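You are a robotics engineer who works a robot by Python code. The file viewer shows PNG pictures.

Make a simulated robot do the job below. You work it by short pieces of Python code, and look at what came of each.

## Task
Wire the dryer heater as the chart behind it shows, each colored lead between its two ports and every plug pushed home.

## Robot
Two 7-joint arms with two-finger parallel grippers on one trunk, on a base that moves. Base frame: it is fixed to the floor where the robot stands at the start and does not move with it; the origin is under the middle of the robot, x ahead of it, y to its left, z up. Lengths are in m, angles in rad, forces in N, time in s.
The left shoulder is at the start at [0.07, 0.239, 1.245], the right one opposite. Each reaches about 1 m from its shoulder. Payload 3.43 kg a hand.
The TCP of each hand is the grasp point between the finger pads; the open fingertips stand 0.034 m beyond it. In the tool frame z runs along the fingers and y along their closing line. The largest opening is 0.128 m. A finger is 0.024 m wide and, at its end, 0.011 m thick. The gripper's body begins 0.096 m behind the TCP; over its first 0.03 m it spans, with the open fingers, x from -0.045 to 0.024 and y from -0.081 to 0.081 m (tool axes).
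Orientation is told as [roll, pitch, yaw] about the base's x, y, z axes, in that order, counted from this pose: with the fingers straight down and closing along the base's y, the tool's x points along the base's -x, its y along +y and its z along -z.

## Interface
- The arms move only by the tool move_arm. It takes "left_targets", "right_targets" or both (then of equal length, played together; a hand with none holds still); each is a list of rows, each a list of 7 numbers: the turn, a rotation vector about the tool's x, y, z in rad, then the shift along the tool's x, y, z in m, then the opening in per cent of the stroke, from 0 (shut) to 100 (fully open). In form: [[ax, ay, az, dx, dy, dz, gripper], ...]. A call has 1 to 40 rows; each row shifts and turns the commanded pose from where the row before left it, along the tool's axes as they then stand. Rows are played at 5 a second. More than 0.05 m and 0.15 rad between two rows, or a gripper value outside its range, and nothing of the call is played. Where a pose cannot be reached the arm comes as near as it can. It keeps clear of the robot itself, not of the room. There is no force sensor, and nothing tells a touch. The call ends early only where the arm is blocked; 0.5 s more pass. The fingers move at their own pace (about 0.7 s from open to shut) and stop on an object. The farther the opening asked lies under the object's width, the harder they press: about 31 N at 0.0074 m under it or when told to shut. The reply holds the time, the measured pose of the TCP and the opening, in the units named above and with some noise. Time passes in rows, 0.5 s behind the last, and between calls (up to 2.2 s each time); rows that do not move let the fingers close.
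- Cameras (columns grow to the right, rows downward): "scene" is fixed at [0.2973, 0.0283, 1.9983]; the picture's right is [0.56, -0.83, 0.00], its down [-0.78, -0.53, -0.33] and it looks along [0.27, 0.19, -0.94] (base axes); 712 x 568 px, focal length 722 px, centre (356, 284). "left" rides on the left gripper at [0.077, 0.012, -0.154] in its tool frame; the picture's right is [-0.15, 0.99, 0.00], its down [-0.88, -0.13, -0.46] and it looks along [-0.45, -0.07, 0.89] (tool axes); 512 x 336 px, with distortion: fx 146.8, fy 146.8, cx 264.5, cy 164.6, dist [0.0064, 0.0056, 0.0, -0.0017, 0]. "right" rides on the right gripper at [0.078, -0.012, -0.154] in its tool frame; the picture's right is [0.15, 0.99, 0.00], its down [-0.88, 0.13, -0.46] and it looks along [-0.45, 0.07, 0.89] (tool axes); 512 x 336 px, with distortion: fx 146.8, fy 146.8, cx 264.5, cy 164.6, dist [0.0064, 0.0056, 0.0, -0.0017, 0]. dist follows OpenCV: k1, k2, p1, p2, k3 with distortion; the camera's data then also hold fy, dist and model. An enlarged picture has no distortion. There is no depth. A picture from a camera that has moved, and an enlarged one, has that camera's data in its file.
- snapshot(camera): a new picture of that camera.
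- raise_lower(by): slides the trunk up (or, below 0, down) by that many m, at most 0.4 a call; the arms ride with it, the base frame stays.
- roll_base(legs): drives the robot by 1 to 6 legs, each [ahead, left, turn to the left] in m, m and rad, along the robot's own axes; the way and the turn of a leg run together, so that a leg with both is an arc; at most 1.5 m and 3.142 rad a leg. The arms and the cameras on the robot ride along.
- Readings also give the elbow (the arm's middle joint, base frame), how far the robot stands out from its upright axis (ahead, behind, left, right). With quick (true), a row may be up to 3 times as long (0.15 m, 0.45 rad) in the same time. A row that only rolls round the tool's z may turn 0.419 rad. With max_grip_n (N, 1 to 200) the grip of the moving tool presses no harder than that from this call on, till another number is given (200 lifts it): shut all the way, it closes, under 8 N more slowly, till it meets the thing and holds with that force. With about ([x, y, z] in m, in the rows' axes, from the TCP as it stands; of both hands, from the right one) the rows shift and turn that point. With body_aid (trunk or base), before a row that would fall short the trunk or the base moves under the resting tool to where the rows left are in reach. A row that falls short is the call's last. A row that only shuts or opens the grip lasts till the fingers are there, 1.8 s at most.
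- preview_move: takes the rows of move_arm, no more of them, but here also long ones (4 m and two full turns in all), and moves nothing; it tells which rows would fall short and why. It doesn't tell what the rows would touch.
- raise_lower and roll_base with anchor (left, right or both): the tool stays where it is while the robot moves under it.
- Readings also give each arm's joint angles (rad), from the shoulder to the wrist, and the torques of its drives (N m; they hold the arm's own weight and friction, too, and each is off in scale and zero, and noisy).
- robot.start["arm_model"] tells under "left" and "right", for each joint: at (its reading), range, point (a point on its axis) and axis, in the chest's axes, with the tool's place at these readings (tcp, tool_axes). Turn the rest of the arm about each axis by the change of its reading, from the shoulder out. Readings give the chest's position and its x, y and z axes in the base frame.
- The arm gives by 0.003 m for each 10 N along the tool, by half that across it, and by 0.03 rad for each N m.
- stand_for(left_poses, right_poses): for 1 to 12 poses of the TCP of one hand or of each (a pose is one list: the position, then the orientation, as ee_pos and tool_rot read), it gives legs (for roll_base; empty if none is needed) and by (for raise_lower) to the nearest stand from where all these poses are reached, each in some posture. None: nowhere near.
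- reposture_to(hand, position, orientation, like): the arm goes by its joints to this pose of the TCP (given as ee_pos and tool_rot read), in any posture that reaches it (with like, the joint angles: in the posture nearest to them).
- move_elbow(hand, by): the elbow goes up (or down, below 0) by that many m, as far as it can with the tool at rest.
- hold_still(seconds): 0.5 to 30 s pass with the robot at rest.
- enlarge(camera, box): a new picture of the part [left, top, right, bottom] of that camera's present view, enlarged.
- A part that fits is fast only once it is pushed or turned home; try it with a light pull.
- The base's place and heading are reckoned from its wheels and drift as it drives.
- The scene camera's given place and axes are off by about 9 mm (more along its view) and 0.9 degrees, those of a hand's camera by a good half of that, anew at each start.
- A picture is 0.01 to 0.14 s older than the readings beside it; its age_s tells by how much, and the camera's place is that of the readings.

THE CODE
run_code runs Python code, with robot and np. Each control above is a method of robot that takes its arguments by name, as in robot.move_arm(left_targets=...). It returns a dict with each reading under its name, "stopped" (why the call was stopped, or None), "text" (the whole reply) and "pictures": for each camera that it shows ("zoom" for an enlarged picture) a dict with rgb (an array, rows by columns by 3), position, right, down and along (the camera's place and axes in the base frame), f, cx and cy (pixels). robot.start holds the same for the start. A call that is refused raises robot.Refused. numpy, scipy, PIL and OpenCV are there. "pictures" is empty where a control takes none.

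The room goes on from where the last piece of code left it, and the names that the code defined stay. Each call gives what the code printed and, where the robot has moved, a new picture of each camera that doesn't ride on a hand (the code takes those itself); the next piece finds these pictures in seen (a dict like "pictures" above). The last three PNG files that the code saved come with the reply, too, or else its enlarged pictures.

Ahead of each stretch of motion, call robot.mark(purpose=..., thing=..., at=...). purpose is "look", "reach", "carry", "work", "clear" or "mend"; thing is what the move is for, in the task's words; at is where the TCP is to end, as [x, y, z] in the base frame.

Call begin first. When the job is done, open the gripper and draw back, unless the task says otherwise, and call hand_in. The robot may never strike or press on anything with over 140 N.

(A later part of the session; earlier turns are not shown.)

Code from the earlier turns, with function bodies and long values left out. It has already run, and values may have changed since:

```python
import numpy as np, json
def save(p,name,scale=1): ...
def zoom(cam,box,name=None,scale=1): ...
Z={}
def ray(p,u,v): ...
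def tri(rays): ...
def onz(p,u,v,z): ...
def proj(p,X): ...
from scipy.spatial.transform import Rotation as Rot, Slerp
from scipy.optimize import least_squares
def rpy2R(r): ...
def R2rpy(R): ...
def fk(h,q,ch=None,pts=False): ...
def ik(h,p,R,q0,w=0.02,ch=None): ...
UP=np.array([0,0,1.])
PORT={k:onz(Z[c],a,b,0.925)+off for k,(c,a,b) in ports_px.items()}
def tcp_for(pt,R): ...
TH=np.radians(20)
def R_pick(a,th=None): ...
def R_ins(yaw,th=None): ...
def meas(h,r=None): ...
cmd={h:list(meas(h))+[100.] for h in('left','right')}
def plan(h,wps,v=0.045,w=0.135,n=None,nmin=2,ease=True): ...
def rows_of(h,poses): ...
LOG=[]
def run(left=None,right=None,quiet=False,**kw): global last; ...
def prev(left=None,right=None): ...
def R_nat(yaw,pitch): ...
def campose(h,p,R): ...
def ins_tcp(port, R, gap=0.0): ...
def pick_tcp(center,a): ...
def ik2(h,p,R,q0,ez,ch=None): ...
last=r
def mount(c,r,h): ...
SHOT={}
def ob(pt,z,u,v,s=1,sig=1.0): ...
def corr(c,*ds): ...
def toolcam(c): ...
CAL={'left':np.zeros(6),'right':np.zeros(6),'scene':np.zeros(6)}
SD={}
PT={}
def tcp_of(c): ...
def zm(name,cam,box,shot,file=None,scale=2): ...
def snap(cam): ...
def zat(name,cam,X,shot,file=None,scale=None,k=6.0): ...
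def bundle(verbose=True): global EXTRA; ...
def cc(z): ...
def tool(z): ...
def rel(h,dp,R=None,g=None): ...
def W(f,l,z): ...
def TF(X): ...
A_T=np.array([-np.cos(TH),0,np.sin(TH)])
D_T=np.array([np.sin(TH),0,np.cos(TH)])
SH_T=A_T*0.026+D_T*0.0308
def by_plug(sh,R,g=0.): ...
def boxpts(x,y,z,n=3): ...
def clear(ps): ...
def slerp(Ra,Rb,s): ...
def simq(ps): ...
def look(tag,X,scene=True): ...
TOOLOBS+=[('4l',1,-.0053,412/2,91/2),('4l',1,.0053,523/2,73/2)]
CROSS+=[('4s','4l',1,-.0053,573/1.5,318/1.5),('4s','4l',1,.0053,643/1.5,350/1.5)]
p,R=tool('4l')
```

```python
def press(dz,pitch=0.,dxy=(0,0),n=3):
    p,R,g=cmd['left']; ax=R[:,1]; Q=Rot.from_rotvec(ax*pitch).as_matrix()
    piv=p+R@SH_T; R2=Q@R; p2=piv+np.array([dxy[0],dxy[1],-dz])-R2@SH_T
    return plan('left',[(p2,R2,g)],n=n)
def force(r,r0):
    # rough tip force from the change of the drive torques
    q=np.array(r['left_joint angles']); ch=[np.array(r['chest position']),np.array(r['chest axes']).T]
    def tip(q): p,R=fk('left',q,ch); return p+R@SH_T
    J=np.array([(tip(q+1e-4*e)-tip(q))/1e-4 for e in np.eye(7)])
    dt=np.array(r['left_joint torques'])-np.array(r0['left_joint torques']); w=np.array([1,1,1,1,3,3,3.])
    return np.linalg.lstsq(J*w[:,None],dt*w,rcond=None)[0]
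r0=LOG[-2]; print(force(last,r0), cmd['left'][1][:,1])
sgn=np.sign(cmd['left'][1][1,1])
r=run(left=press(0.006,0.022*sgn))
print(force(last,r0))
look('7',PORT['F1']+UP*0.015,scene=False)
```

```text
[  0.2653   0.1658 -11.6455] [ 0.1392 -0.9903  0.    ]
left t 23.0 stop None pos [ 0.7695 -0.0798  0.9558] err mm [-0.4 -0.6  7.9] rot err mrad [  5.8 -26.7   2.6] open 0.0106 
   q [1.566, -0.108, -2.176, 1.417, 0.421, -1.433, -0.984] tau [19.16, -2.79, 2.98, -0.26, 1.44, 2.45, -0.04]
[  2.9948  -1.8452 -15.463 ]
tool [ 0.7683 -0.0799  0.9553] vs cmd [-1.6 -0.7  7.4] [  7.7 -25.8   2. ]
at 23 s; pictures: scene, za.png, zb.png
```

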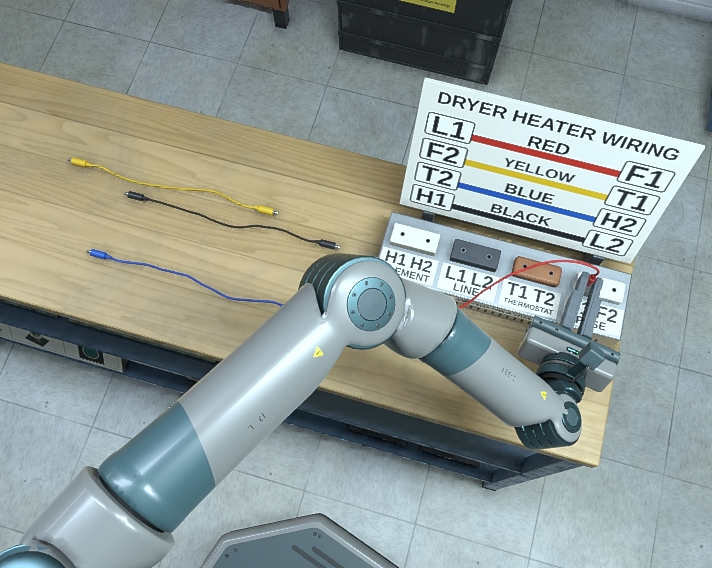

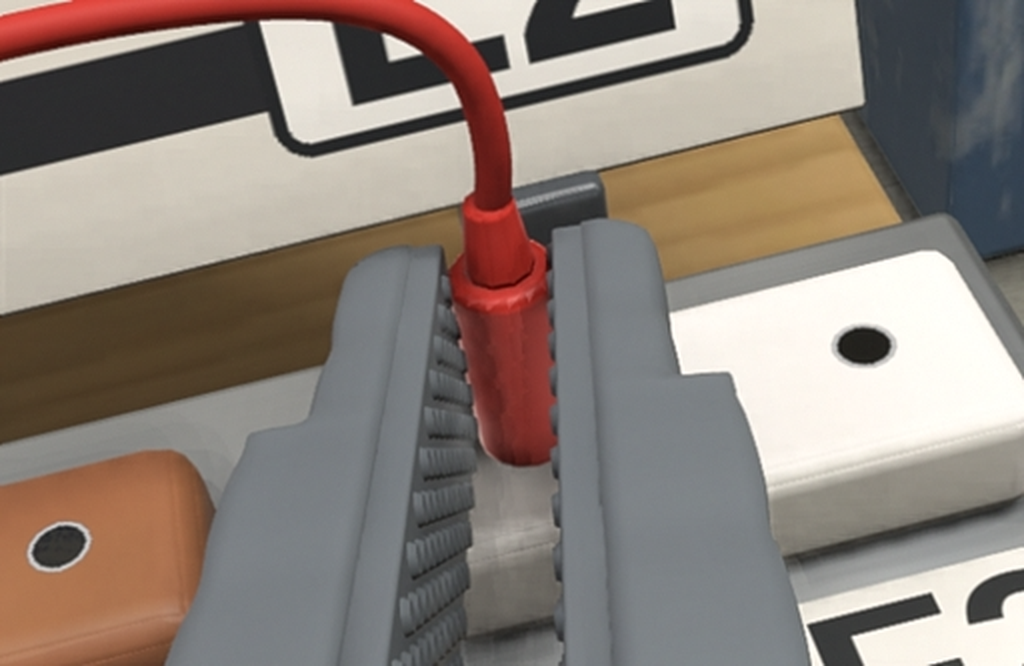

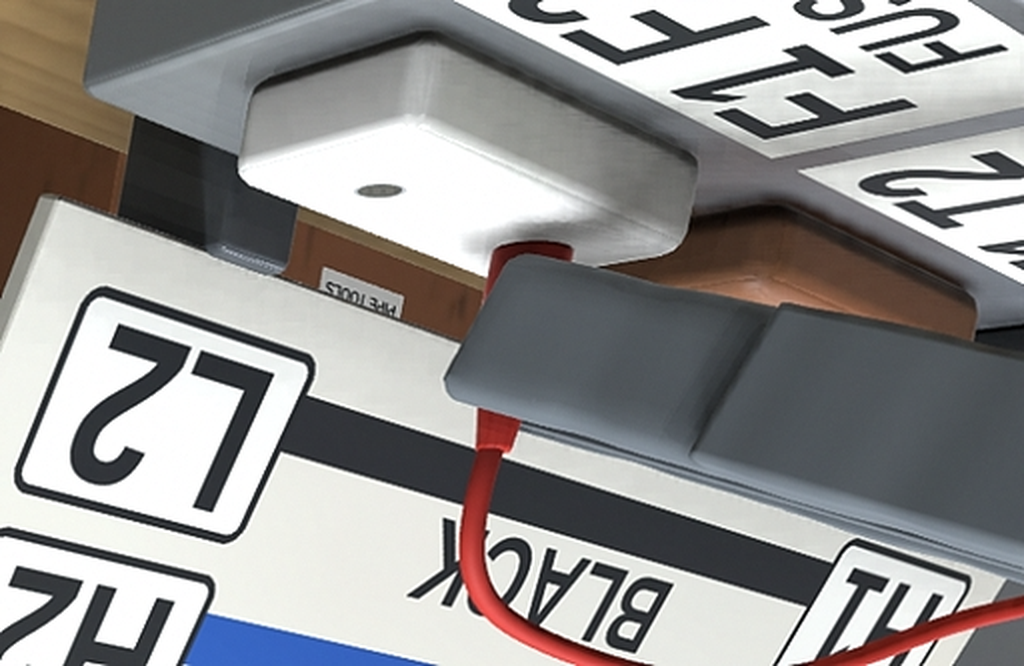

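```python
robot.mark(purpose='work',thing='light pull on the red plug in F1',at=list(map(float,cmd['left'][0]+[0,0,0.009])))
r=run(left=press(-0.0097,-0.028*sgn,n=3))
print(force(last,r0))
look('8',PORT['F1']+UP*0.015,scene=False)
```

```text
left t 23.9 stop None pos [ 0.7695 -0.0798  0.9556] err mm [ 0.3 -0.5 -1.1] rot err mrad [4.3 3.3 0.1] open 0.0106 
   q [1.571, -0.105, -2.176, 1.428, 0.421, -1.44, -0.984] tau [31.45, -3.08, 7.28, -1.96, -1.59, -0.03, -0.03]
[-1.0841 -1.0177  2.3813]
tool [ 0.7683 -0.0798  0.9551] vs cmd [-0.9 -0.5 -1.7] [ 5.8  3.5 -0.7]
at 24 s; pictures: scene, za.png, zb.png
```

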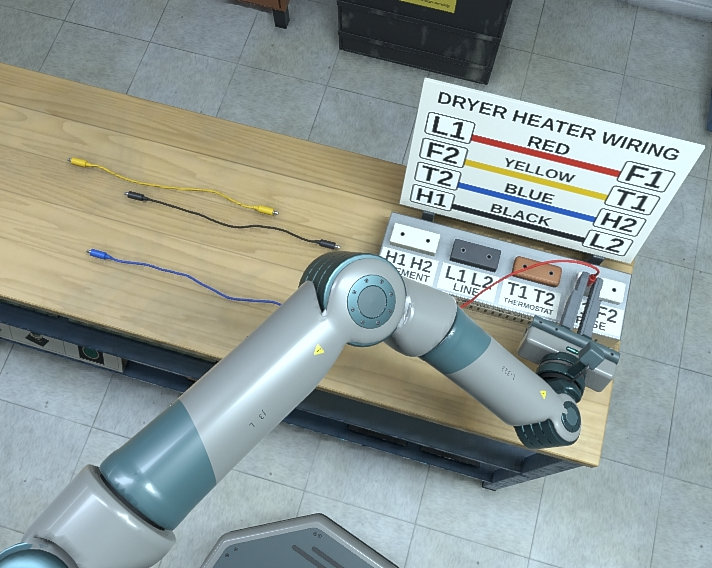

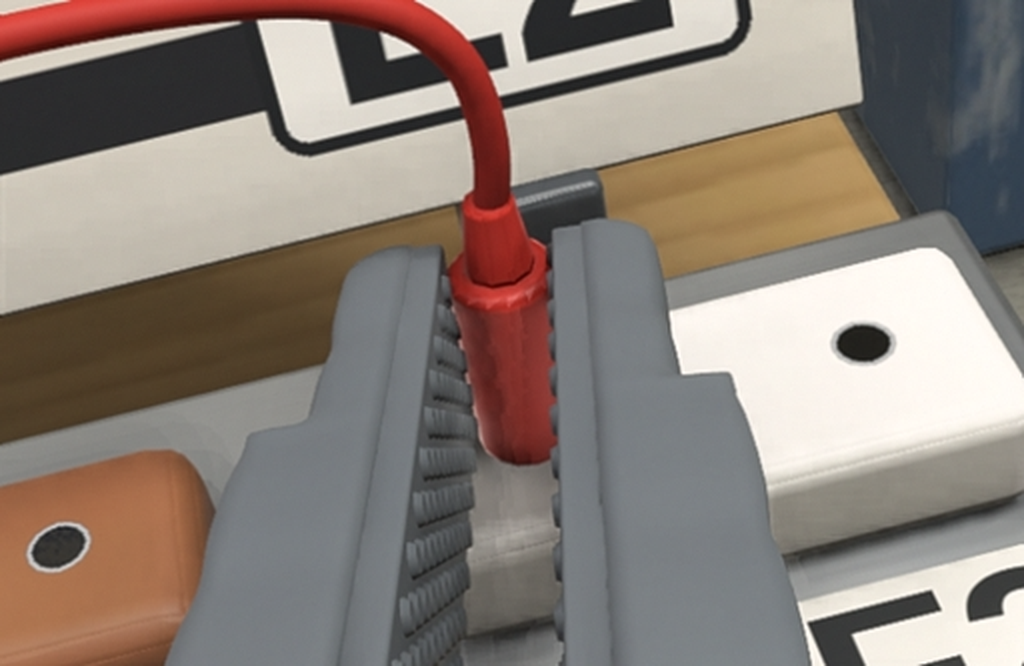

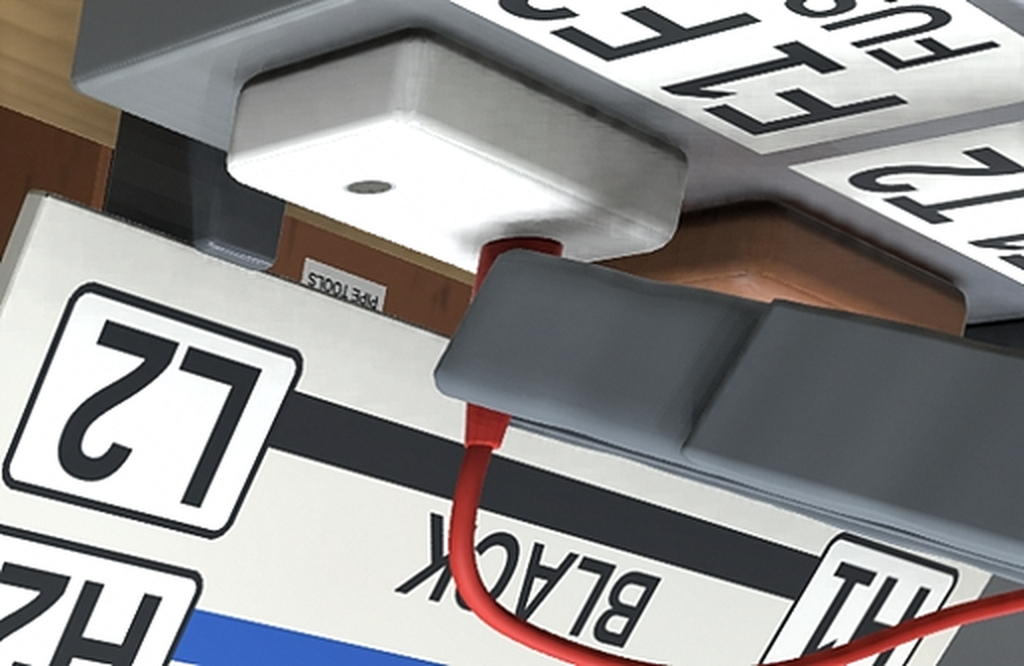

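```python
cl=snap('left'); cr=snap('right'); save(cl,'l.png',2); save(cr,'r.png',2)
X=W(-.17,.3,.866); print(proj(cl,X)*2,proj(cr,X)*2)
```

```text
[-42.8004 930.0527] [1168.7373  174.5665]
at 24 s; pictures: l.png, r.png
```

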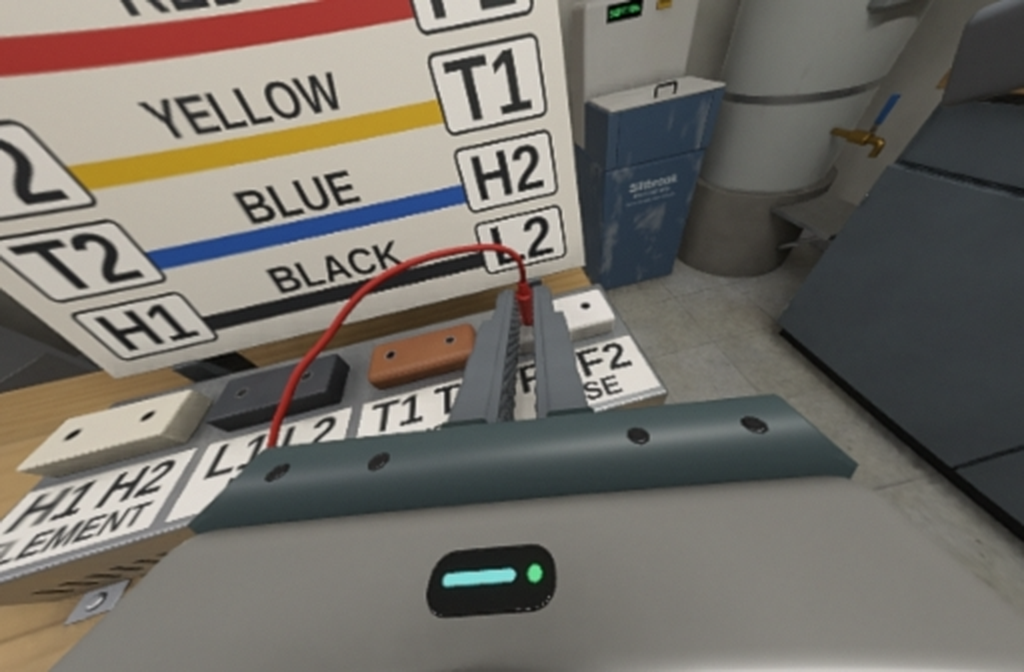

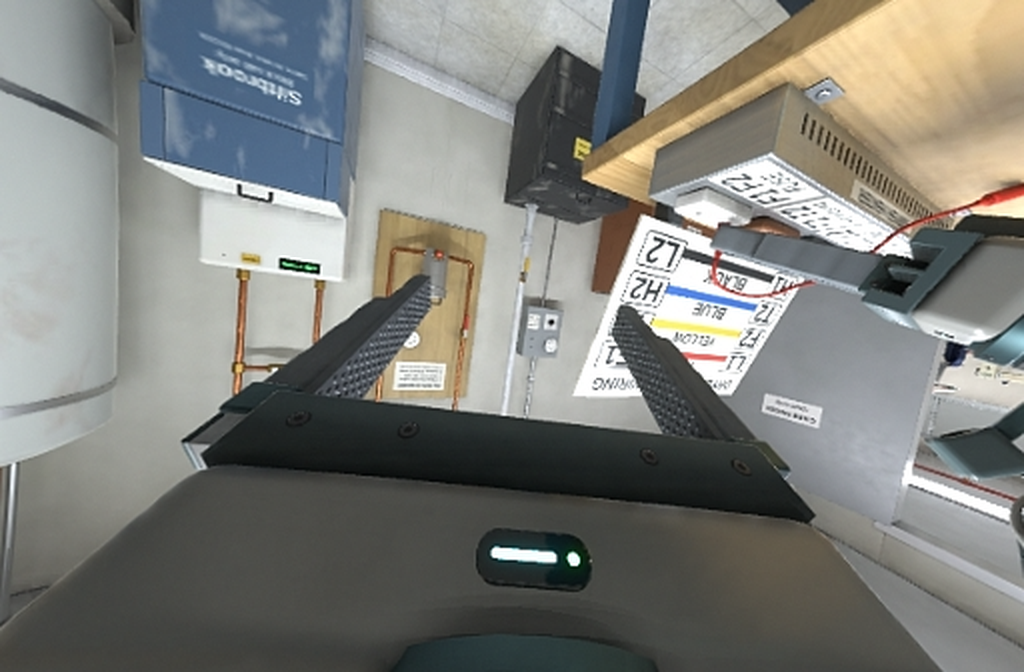

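```python
ZP=0.8663
zm('9r','right',[427,68,512,124],'R9','za.png',2)
```

```text
at 24 s; pictures: za.png
```

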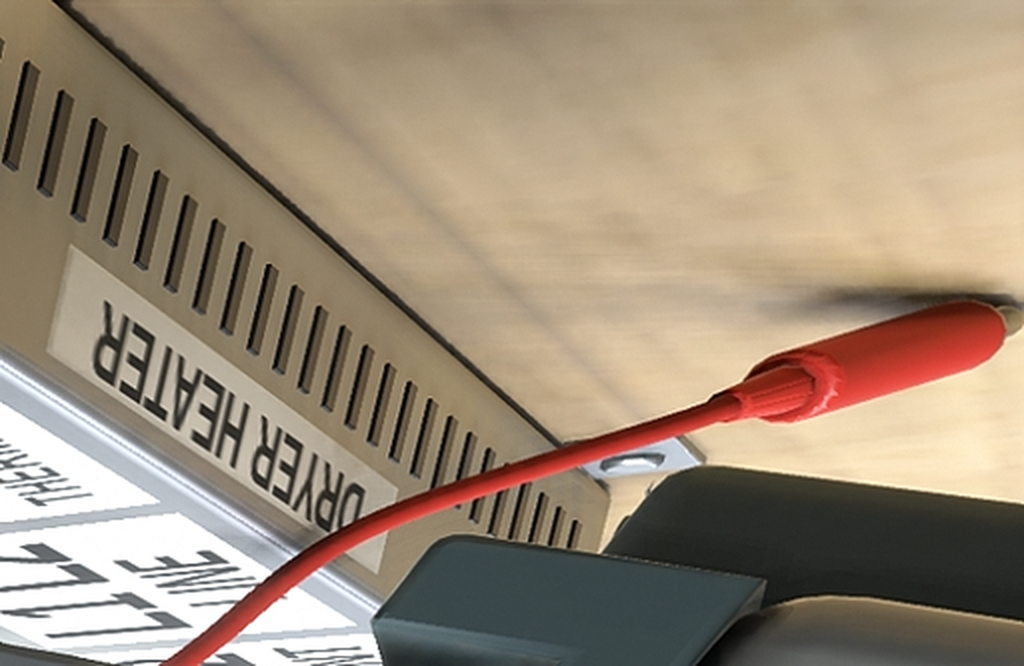

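```python
ZT=0.860
c=cc('9r')
for zt in (0.8628,0.8645):
    T=onz(c,1000/2,318/2,zt); o,d=ray(c,795/2,385/2)
    b=(T-o)@d; h2=0.032**2-np.linalg.norm(T-o-b*d)**2
    print('tip',T,TF(T),h2)
    for s in(-1,1):
        Rr=o+d*(b+s*np.sqrt(max(h2,0))); ax=(T-Rr)/np.linalg.norm(T-Rr); print('  rear',Rr,'heading',np.degrees(np.arctan2(ax[1],ax[0])),'pitch',np.degrees(np.arcsin(ax[2])))
```

```text
tip [0.6097 0.1119 0.8628] [-0.1244  0.2772  0.8628] 0.00063908844736967
  rear [0.6307 0.0924 0.8771] heading 137.12736671995694 pitch -26.62372278139679
  rear [0.6243 0.1404 0.8624] heading -117.09315744652645 pitch 0.6563844199118434
tip [0.6106 0.1066 0.8645] [-0.1252  0.2719  0.8645] 0.0006465163266716101
  rear [0.6314 0.087  0.8788] heading 136.64990986226454 pitch -26.573395403845957
  rear [0.625  0.1352 0.864 ] heading -116.71134966473905 pitch 0.8539856282700533
at 24 s; pictures: none, as the robot has not moved
```

```python
def R_axis(a,th=None,roll=0.):
    th=TH if th is None else th
    a=np.array(a,float); a/=np.linalg.norm(a); y=np.cross(a,UP); y/=np.linalg.norm(y)
    y=Rot.from_rotvec(a*roll).apply(y)
    d=np.cross(a,y); d=d if d[2]<0 else -d
    z=np.cos(th)*d+np.sin(th)*a; x=-np.cos(th)*a+np.sin(th)*d
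    return np.c_[x,np.cross(z,x),z]
def axis(head,pitch): h,p=np.radians([head,pitch]); return np.array([np.cos(h)*np.cos(p),np.sin(h)*np.cos(p),np.sin(p)])
def pct(mm): return mm/1.28
a=axis(137,-24); Rg=R_axis(a); sh=np.array([0.610,0.110,0.863])-a*0.0067
pg=sh-Rg@SH_T; hov=pg-Rg[:,2]*0.065; print(pg,Rg)
p0,Rc,_=cmd['left']
robot.mark(purpose='clear',thing='red plug in F1',at=list(map(float,p0-Rc[:,2]*0.05)))
g=pct(26)
p1=p0-UP*0.001
r=run(left=[(p1,Rc,g)])
wps=[(p1-Rc[:,2]*0.055,Rc,g),(W(-.16,.09,1.01),slerp(Rc,Rg,.35),g),(W(-.15,.2,1.0),slerp(Rc,Rg,.85),g),(hov,Rg,g)]
ps=plan('left',wps,v=0.04,w=0.13); print(len(ps)); clear(ps); simq(ps); prev(ps)
```

```text
[0.6227 0.0982 0.9044] [[ 0.7296 -0.682   0.051 ]
 [-0.6803 -0.7314 -0.0476]
 [ 0.0698  0.     -0.9976]]
left t 24.7 stop None pos [ 0.7683 -0.0816  0.9564] err mm [-0.9 -2.3  0.7] rot err mrad [-0.8 -1.4  1.1] open 0.0254 
   q [1.569, -0.105, -2.175, 1.428, 0.417, -1.44, -0.979] tau [29.78, -1.73, 5.6, -1.7, -1.08, -0.25, 0.0]
15
body [85, 96, 114, 135, 155, 170, 180, 190, 198, 206, 212, 218, 177, 159, 152]
fing [9, 38, 47, 105, 112, 115, 114, 112, 109, 107, 105, 102, 93, 80, 74]
q end [ 1.77  0.46 -1.97  1.73  1.67 -1.17 -2.67] 0.0 elbow [0.4643 0.3998 1.3114]
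every row is in reach
at 25 s; pictures: scene
```

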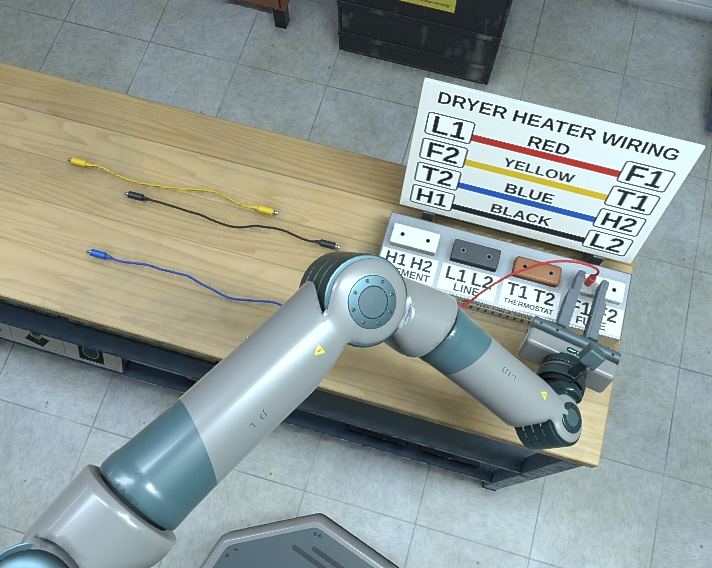

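```python
robot.mark(purpose='reach',thing='red lead, second plug',at=list(map(float,hov)))
r=run(left=ps)
look('10',sh-a*0.01)
```

```text
left t 28.3 stop None pos [0.6198 0.0992 0.9687] err mm [ 0.4 -2.1 -0.6] rot err mrad [-0.2  1.3 -0.2] open 0.0254 
   q [1.805, 0.445, -2.014, 1.74, 1.695, -1.14, -2.658] tau [29.28, -2.59, 7.33, -2.5, -0.26, 0.41, 0.03]
tool [0.6175 0.0989 0.9682] vs cmd [-1.9 -2.4 -1.1] [ 0.3  1.6 -0.7]
at 28 s; pictures: scene, za.png, zb.png, zc.png
```

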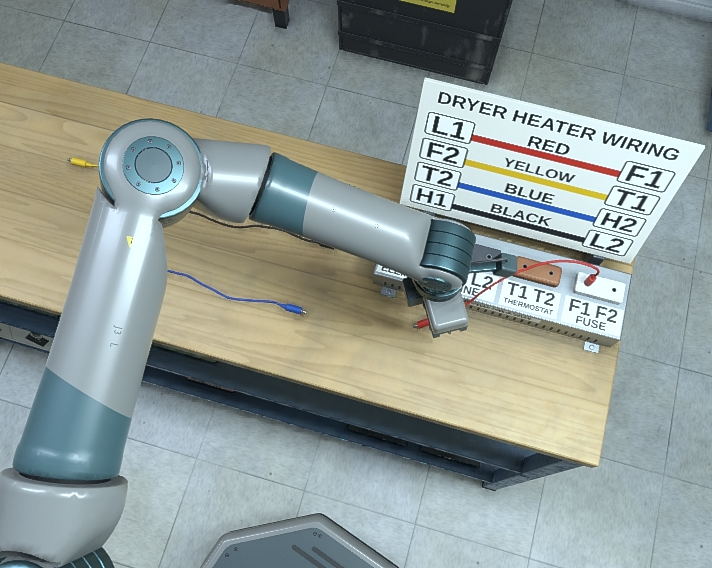

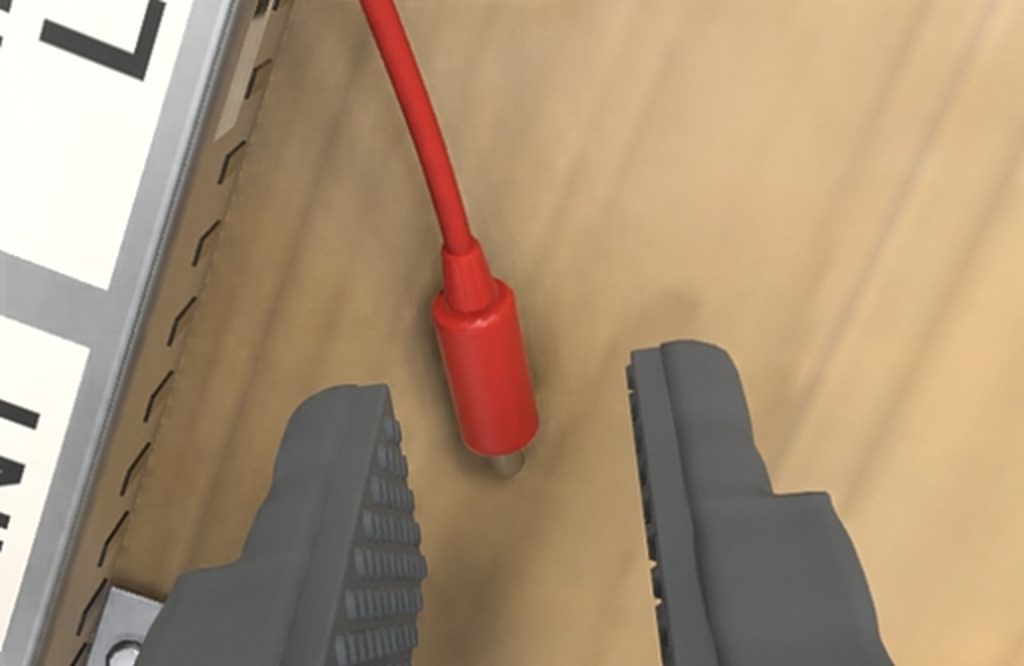

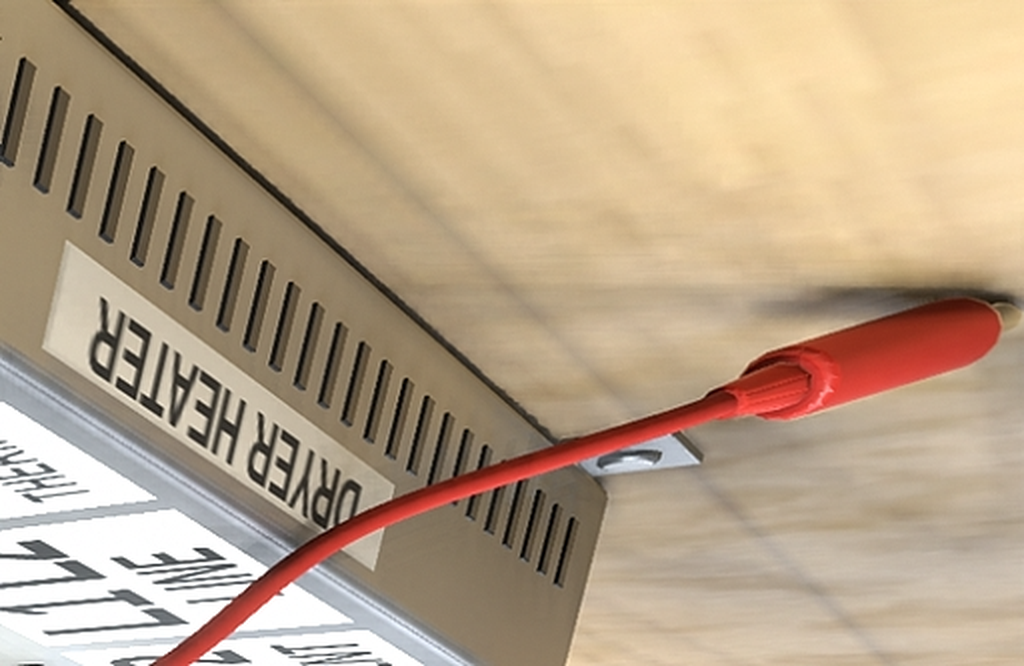

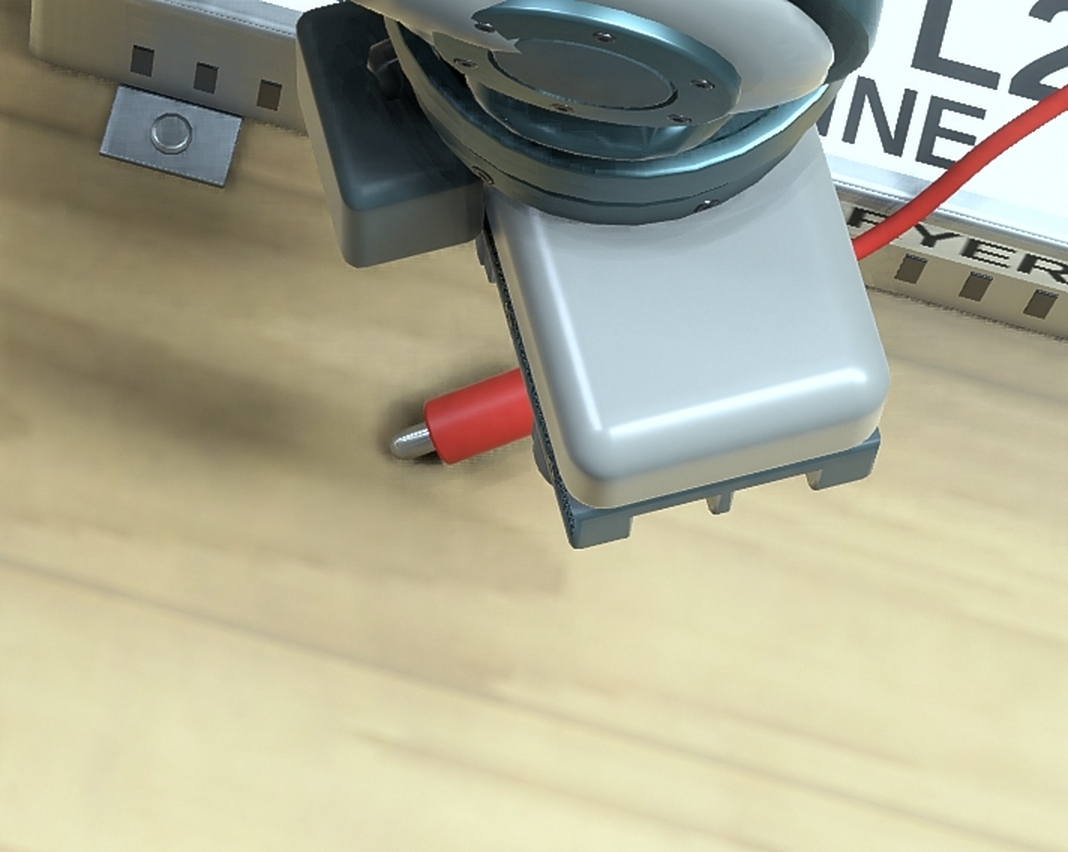

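```python
ob('sL','10r',629,461,2);ob('Tfl','10r',157,503,2)
ob('t10tip','10l',507,460,2);ob('t10tip','10r',996,316,2,2);ob('t10tip','10s',405,445,1.5)
ob('t10rear','10l',473,302,2);ob('t10rear','10r',792,383,2)
ob('t10boot','10l',461,246,2);ob('t10boot','10r',722,404,2)
ob('Hfr','10l',90,348,2);ob('Hfr','pH',381,483);ob('Lfl','10l',107,290,2);ob('Lfl','pH',410,491)
bundle(False)
for k in PORT: PORT[k]=PT[k].copy()
print(CAL,SD['L10'],SD['R10'],PORT['L1'])
p,R=tool('10l')
for k in('t10tip','t10rear','t10boot'): print(k,PT[k],TF(PT[k]),'tool',np.round(R.T@(PT[k]-p)*1e3,1))
def hp(a): a=a/np.linalg.norm(a); return np.degrees(np.arctan2(a[1],a[0])),np.degrees(np.arcsin(a[2]))
print(hp(PT['t10tip']-PT['t10rear']),np.linalg.norm(PT['t10tip']-PT['t10rear']),hp(PT['t10tip']-PT['t10boot']),np.linalg.norm(PT['t10tip']-PT['t10boot']))
```

```text
{'left': array([ 0.002 ,  0.0004,  0.0033, -0.0053,  0.0008, -0.0071]), 'right': array([ 0.0019, -0.0019, -0.0026, -0.004 ,  0.0023, -0.0076]), 'scene': array([ 0.002 ,  0.0015, -0.0014, -0.0119,  0.0022,  0.0066])} [-0.     -0.0003 -0.0001  0.0007  0.0001  0.    ] [-0.     -0.0002  0.0001  0.0001 -0.0009 -0.0001] [0.7392 0.1155 0.9277]
t10tip [0.6076 0.1181 0.8612] [-0.1246  0.2837  0.8612] tool [-28.1  -7.5 105.2]
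t10rear [0.6286 0.0986 0.8753] [-0.1104  0.2589  0.8753] tool [ 1.4 -7.6 93.2]
t10boot [0.6357 0.0925 0.88  ] [-0.1056  0.2509  0.88  ] tool [11.1 -8.  89.1]
(np.float64(137.2139832510906), np.float64(-26.147798883880572)) 0.03187949660583034 (np.float64(137.6774603373283), np.float64(-26.239052542197633)) 0.04236130179472985
at 28 s; pictures: none, as the robot has not moved
```

```python
a=PT['t10tip']-PT['t10boot']; a/=np.linalg.norm(a)
Rg=R_axis(a); sh=PT['t10tip']-a*0.0067
SH_T=A_T*0.0265+D_T*0.0288
pg=sh-Rg@SH_T
def goto_actual(z,pt,Rt,g=None):
    p,R=tool(z); return (cmd['left'][0]+(pt-p), Rt, cmd['left'][2] if g is None else g)
w=goto_actual('10l',pg,Rg); print(w[0]-cmd['left'][0])
robot.mark(purpose='reach',thing='red lead, second plug',at=list(map(float,pg)))
ps=plan('left',[(w[0]-Rg[:,2]*0.03,Rg,w[2]),w],v=0.022); clear(ps)
r=run(left=ps+[ps[-1],(ps[-1][0],ps[-1][1],0.)])
look('11',sh-a*0.01,scene=False)
print(tool('11l')[0]-pg)
```

```text
[ 0.0025  0.0081 -0.0664]
body [145, 128, 108, 92, 84]
fing [66, 50, 31, 14, 7]
left t 30.2 stop None pos [0.622  0.1095 0.9018] err mm [ 0.1  0.2 -1.1] rot err mrad [ 5.7 -2.6 -2.3] open 0.011 
   q [1.707, 0.457, -2.066, 1.737, 1.559, -1.031, -2.615] tau [29.33, -1.86, 7.48, -1.06, -0.17, 0.53, -0.05]
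tool [0.6194 0.1087 0.9009] vs cmd [-2.5 -0.7 -2. ] [ 4.3 -0.8 -3. ]
[-0.0009  0.0021 -0.0008]
at 30 s; pictures: scene, za.png, zb.png
```

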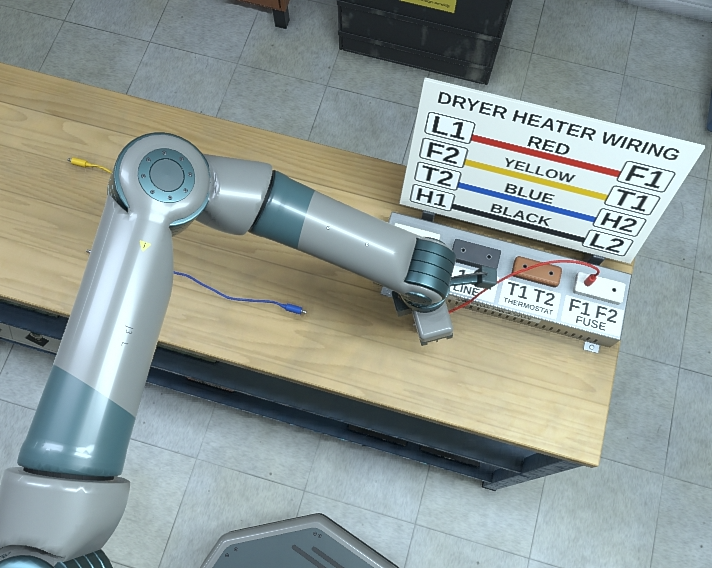

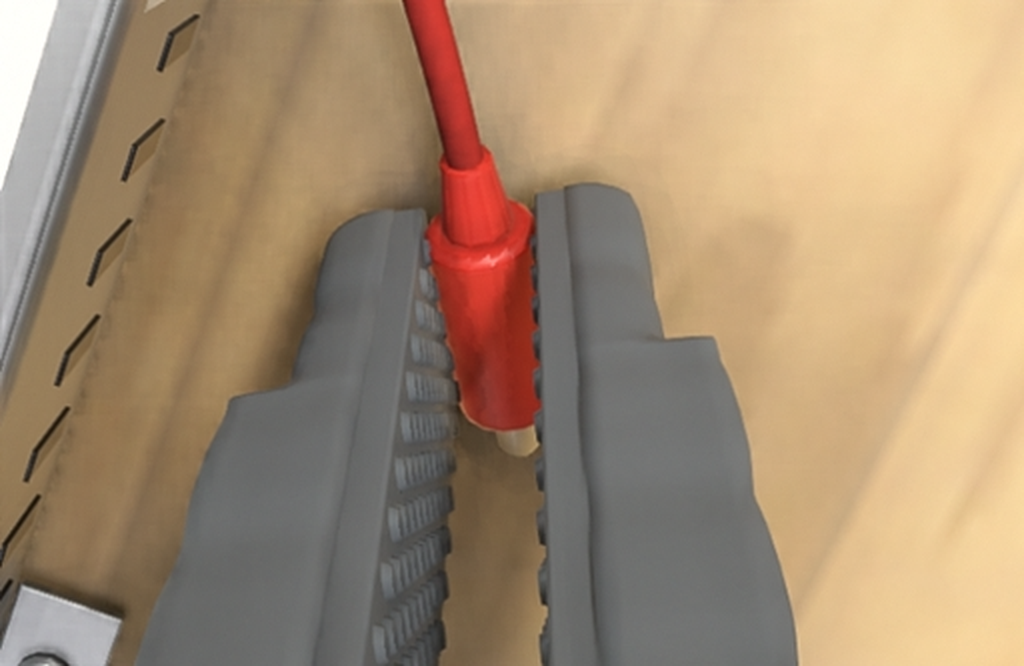

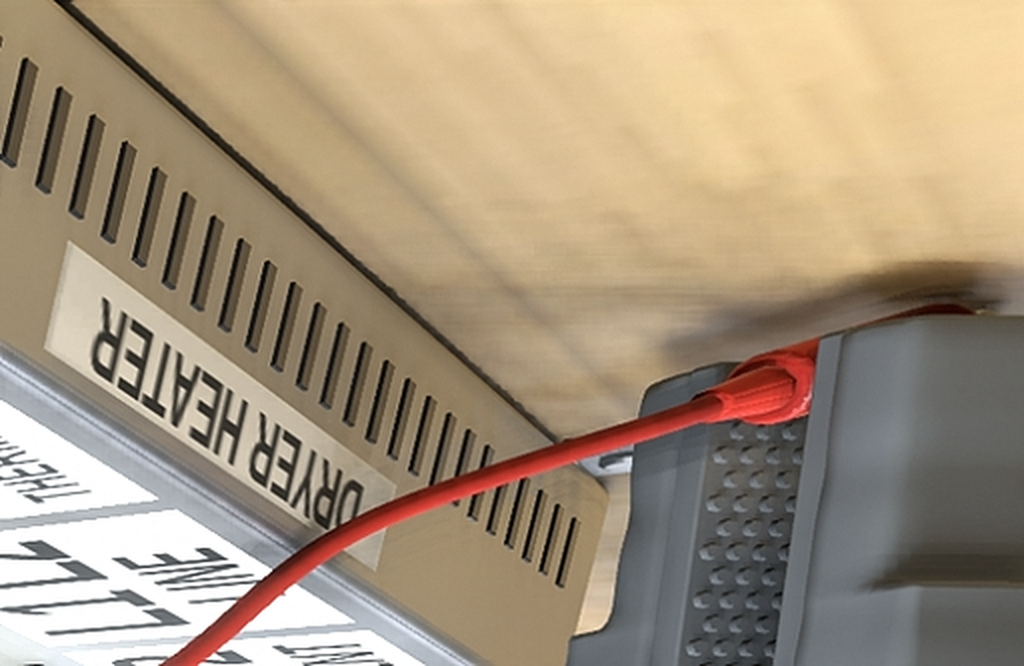

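```python
Ri=R_ins(np.radians(12)); Rc=cmd['left'][1]; tf=TF(sh); l1=TF(PORT['L1'])[1]; zp=PORT['L1'][2]
wps=[by_plug(W(tf[0]-.002,tf[1]-.003,.90),slerp(Rc,Ri,.1)),by_plug(W(-.10,l1+.015,.95),slerp(Rc,Ri,.5)),by_plug(W(-.04,l1+.003,.962),slerp(Rc,Ri,.9)),by_plug(W(0,l1,zp+.021),Ri)]
ps=plan('left',wps,v=0.035,w=0.12); print(len(ps)); clear(ps); simq(ps)
t=robot.preview_move(left_targets=rows_of('left',ps))['text']; print(t)
if 'every row' in t:
    robot.mark(purpose='carry',thing='red lead, second plug to L1',at=list(map(float,ps[-1][0])))
    r=run(left=ps); look('12',PORT['L1']+UP*0.015)
```

```text
14
body [97, 119, 141, 164, 174, 172, 166, 158, 150, 142, 134, 125, 109, 100]
fing [19, 41, 55, 68, 44, 53, 53, 48, 48, 48, 51, 54, 28, 23]
q end [ 1.5   0.38 -2.02  1.93  0.17 -1.65 -1.09] 0.0 elbow [0.4774 0.3685 1.2007]
every row is in reach
left t 33.5 stop None pos [0.7116 0.1078 0.9755] err mm [ 0.6 -1.7  0.3] rot err mrad [-0.2  2.7 -3.9] open 0.0109 
   q [1.541, 0.358, -2.08, 1.943, 0.204, -1.651, -1.031] tau [28.13, -1.5, 6.47, 0.13, -1.15, -0.07, 0.02]
tool [0.7102 0.1072 0.9755] vs cmd [-0.8 -2.3  0.3] [-1.   2.9 -4.6]
at 33 s; pictures: scene, za.png, zb.png, zc.png
```

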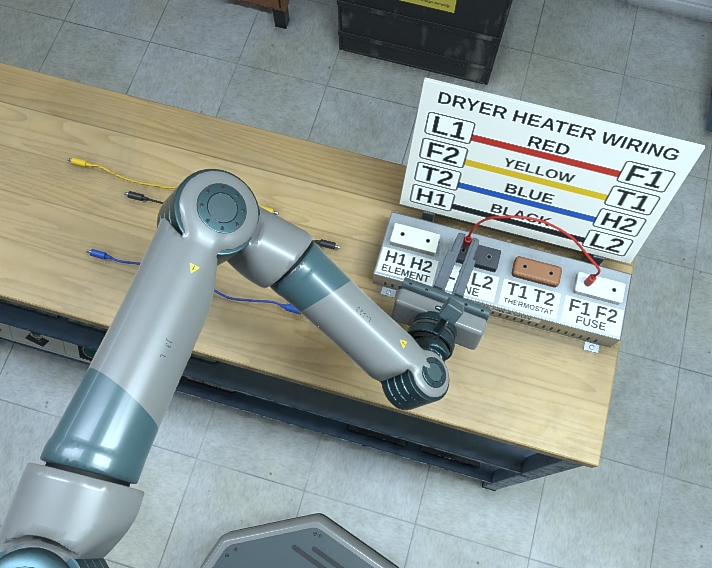

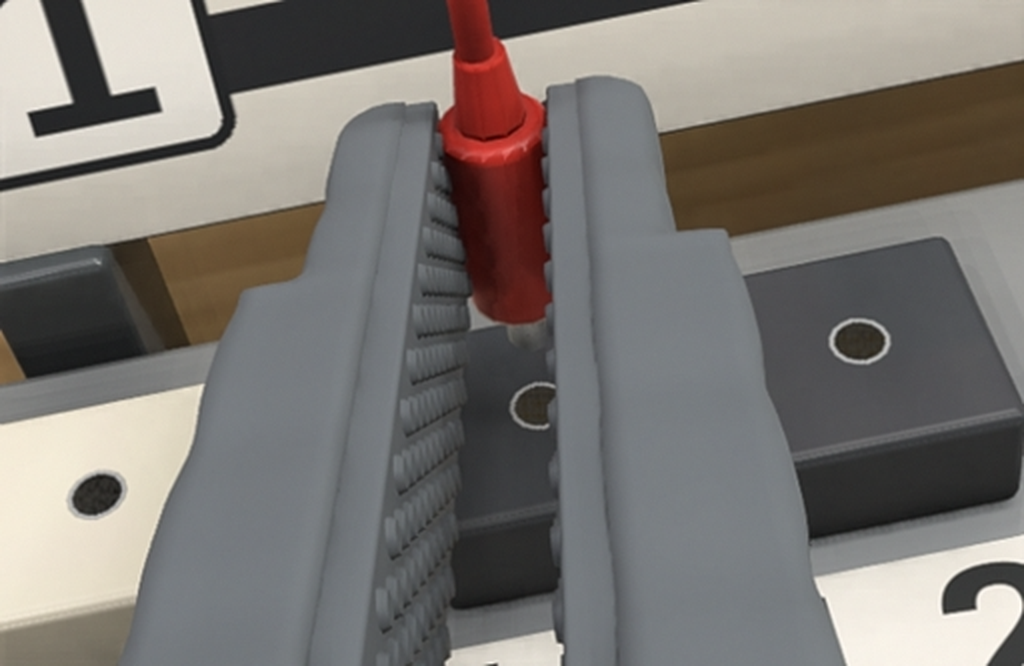

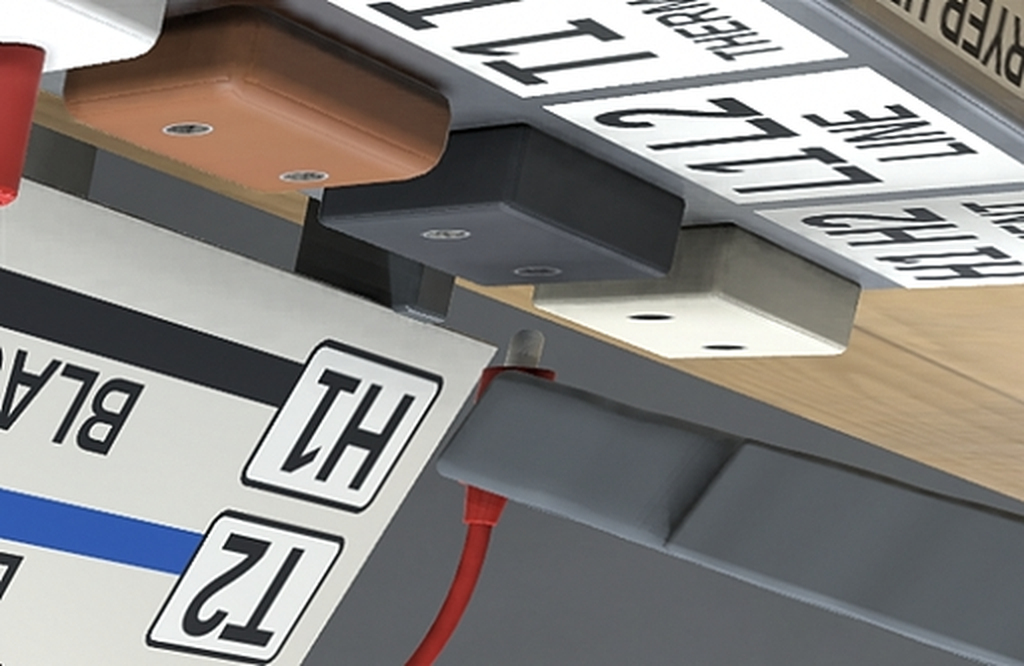

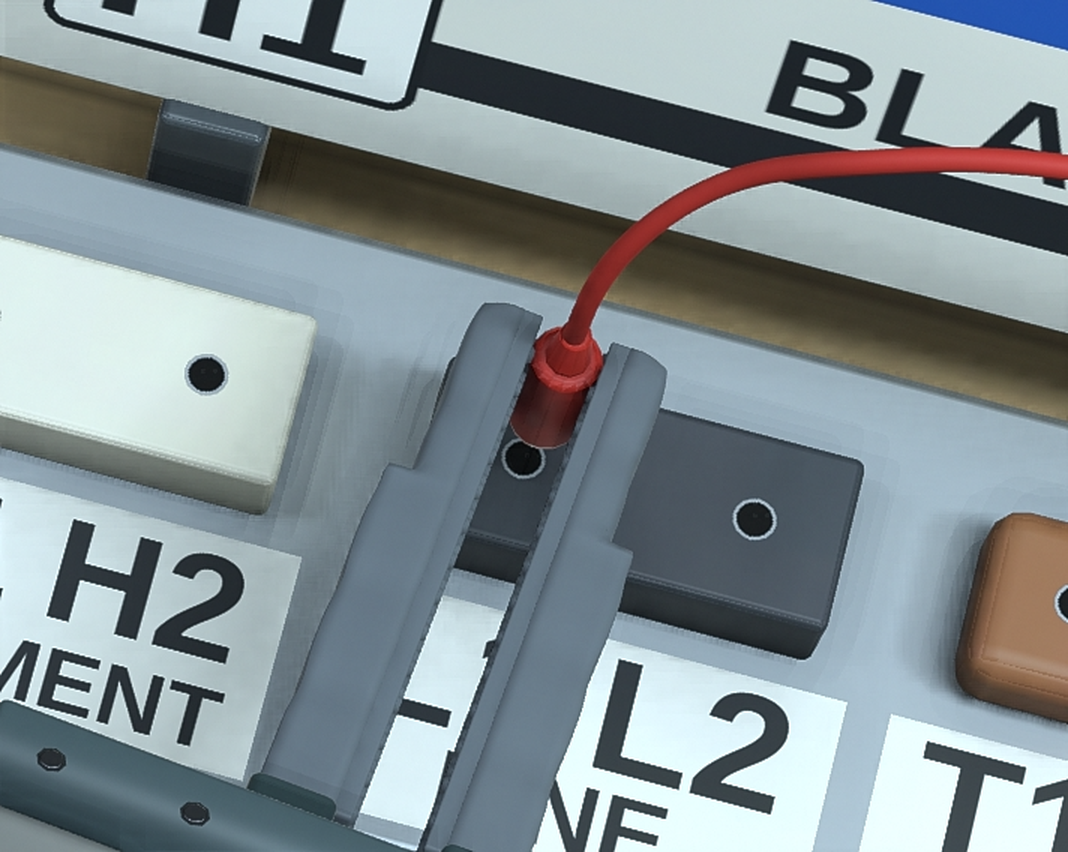

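```python
def reg(z,d,s=2):
    cam,shot=SHOT[z]
    def f(x):
        c=corr(Z[z],x,CAL[cam]); r=[(proj(c,PT[k])-np.array(uv)/s)/.5 for k,uv in d.items()]
        return np.r_[np.concatenate(r),x/[.0005,.0005,.0005,.0015,.0015,.0015]]
    q=least_squares(f,np.zeros(6),x_scale=1e-3); SD[shot]=q.x; print(z,'reg',np.round(q.x*1e3,1),'res',np.round(q.fun[:-6]*.5,1))
def tr(tag,**k):
    rs=[ray(cc(tag+c),*(np.array(uv)/(1.5 if c=='s' else 2))) for c,uv in k.items()]
    X,e=tri(rs); return X,np.round(np.array(e)*1e3,2)
def report(tag,port,tip,rear=None,boot=None):
    global TIP_T,AX_T
    p,R=tool(tag+'l'); T,e=tr(tag,**tip); print('tip-port mm',np.round((T-PORT[port])*1e3,1),e,'tool',np.round(R.T@(T-p)*1e3,1))
    TIP_T=R.T@(T-p); ax=[]
    for nm,o in(('rear',rear),('boot',boot)):
        if o:
            X,e=tr(tag,**o); d=T-X; print(nm,np.round((X-PORT[port])*1e3,1),e,'len',round(np.linalg.norm(d)*1e3,1),'tool',np.round(R.T@(X-p)*1e3,1)); ax.append(d)
    if ax:
        d=np.sum(ax,0); d/=np.linalg.norm(d); d=R.T@d; d[1]=0; AX_T=d/np.linalg.norm(d); print('axis in base',R@AX_T,'angle in tool',np.degrees(np.arctan2(AX_T[2],-AX_T[0])))
    return T
reg('12l',dict(H2=(97,494),L2=(860,341),L1=(539,406)))
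reg('12r',dict(T2=(188,129),T1=(304,176),L2=(446,234),L1=(538,271),H2=(651,317),H1=(725,347)))
T=report('12','L1',dict(l=(528,329),r=(526,343)),dict(l=(492,131),s=(567,359)),dict(l=(478,53),r=(479,520)))
```

```text
12l reg [-1.  -0.   0.7  0.1 -2.  -0.2] res [ 0.3  0.  -0.6  0.   0.  -0.1]
12r reg [ 0.3  0.1  0.   0.1 -1.2 -0.1] res [ 0.1  0.2  0.   0.2  0.3 -0.1  0.3 -0.  -0.  -0.1 -0.6 -0.1]
tip-port mm [-0.9 -0.8 16.2] [0.32 0.32] tool [-19.5  -0.2  37.5]
rear [ 0.6 -0.7 46.4] [0.13 0.13] len 30.2 tool [ 9.3 -0.  28.5]
boot [ 0.6 -0.7 57. ] [0.05 0.05] len 40.8 tool [19.3 -0.  24.9]
axis in base [-0.0414 -0.0077 -0.9991] angle in tool 17.741238264940215
at 33 s; pictures: none, as the robot has not moved
```

```python
def tipmove(dp,pitch_up=0.,n=3,v=0.008):
    p,R,g=cmd['left']; Q=Rot.from_rotvec(R[:,1]*pitch_up).as_matrix()  # +: fingers up, tip forward
    piv=p+R@TIP_T; R2=Q@R; return (piv+np.array(dp)-R2@TIP_T,R2,g)
w=tipmove([0.0007,0.0008,-0.0128],0.022); print(w[1][:,2],cmd['left'][1][:,2])
robot.mark(purpose='work',thing='push the red plug into L1',at=list(map(float,w[0]-UP*0.01)))
r=run(left=plan('left',[w],v=0.008)); r0=last
look('13',PORT['L1']+UP*0.015,scene=False)
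```

```text
[ 0.9263  0.1969 -0.3213] [ 0.9192  0.1954 -0.342 ]
left t 34.6 stop None pos [0.7113 0.1094 0.9628] err mm [ 0.3 -0.7  1. ] rot err mrad [ 4.8  5.8 -1.8] open 0.0109 
   q [1.515, 0.347, -2.098, 1.92, 0.164, -1.658, -1.019] tau [28.03, -1.44, 6.16, 0.06, -1.14, -0.11, 0.05]
tool [0.7098 0.1094 0.9612] vs cmd [-1.2 -0.7 -0.6] [ 5.7  6.5 -3.1]
at 35 s; pictures: scene, za.png, zb.png
```

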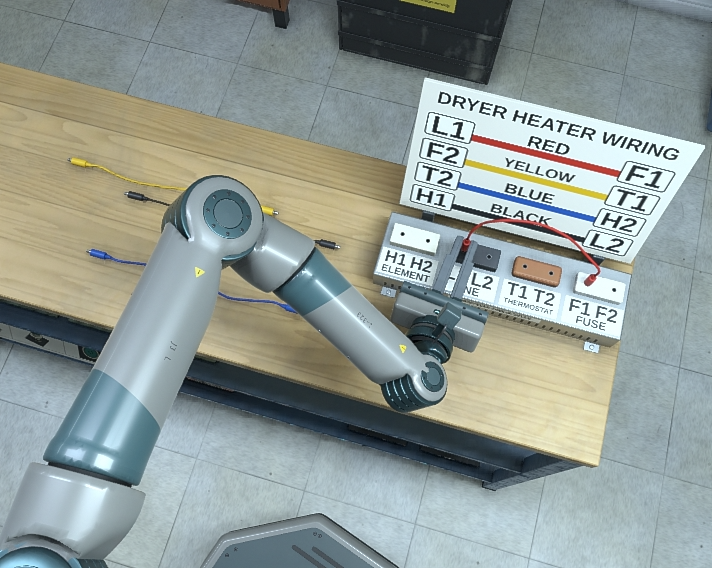

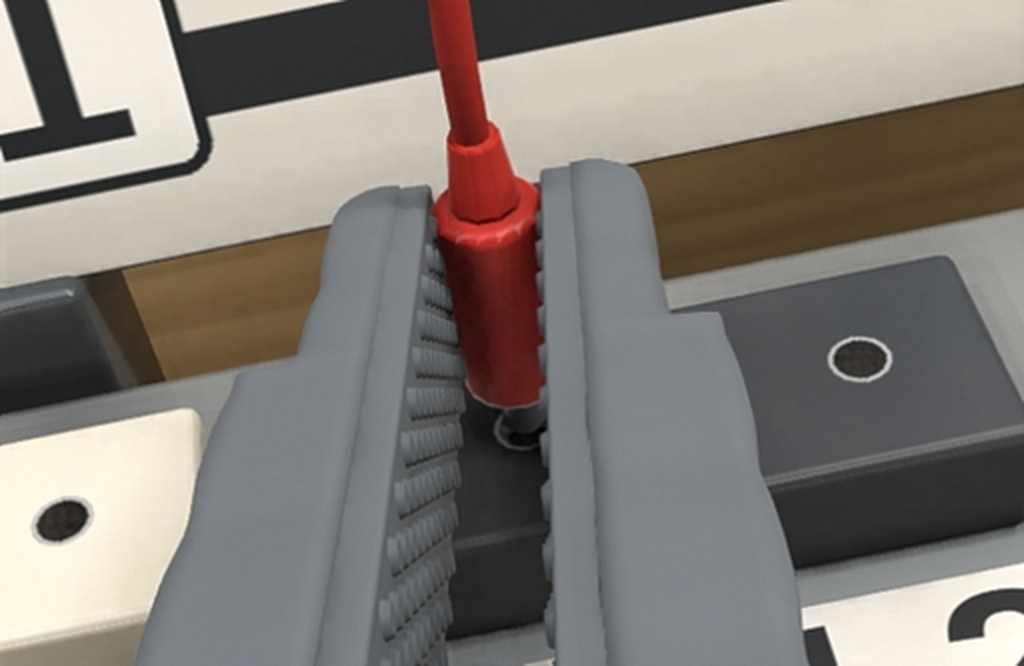

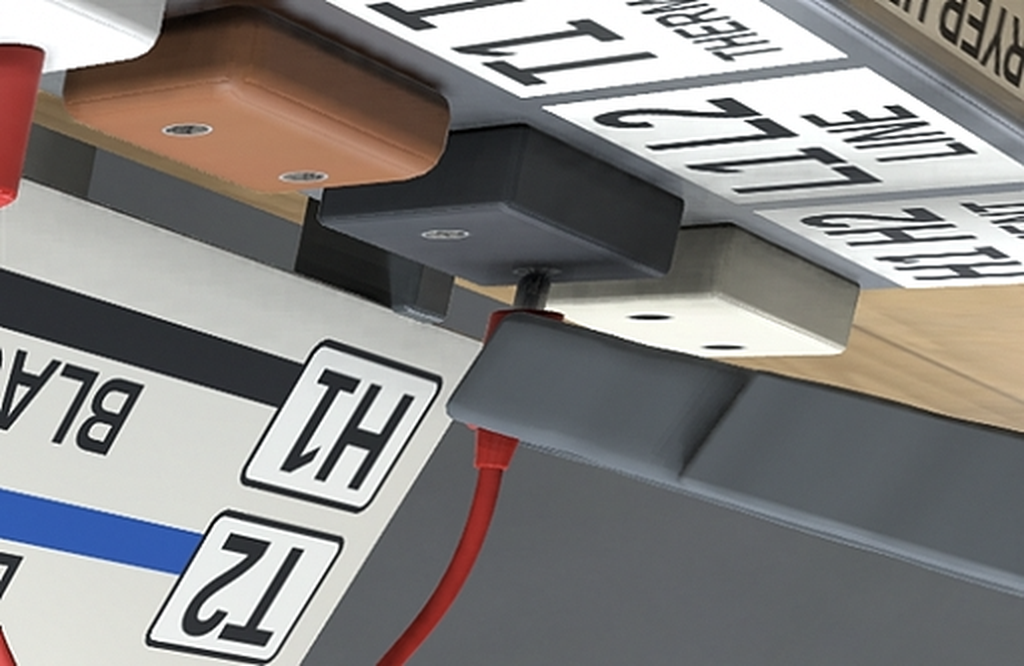

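```python
r=run(left=plan('left',[tipmove([0,0,-0.0185],-0.015)],v=0.005)); print(force(last,r0))
look('14',PORT['L1']+UP*0.015,scene=False)
print('tip depth',(tool('14l')[0]+tool('14l')[1]@TIP_T-PORT['L1'])*1e3)
```

```text
left t 35.9 stop None pos [0.711  0.1091 0.9527] err mm [-0.5 -1.1  9. ] rot err mrad [  6.5 -21.4  -0.2] open 0.0109 
   q [1.491, 0.342, -2.108, 1.897, 0.134, -1.656, -1.005] tau [17.89, -1.64, 1.16, 1.1, 1.78, 2.05, -0.02]
[  0.5209  -0.6255 -14.9333]
tool [0.7116 0.1084 0.9515] vs cmd [ 0.1 -1.9  7.7] [  6.3 -21.9  -2. ]
tip depth [ 1.1388 -0.8118 -6.5669]
at 36 s; pictures: scene, za.png, zb.png
```

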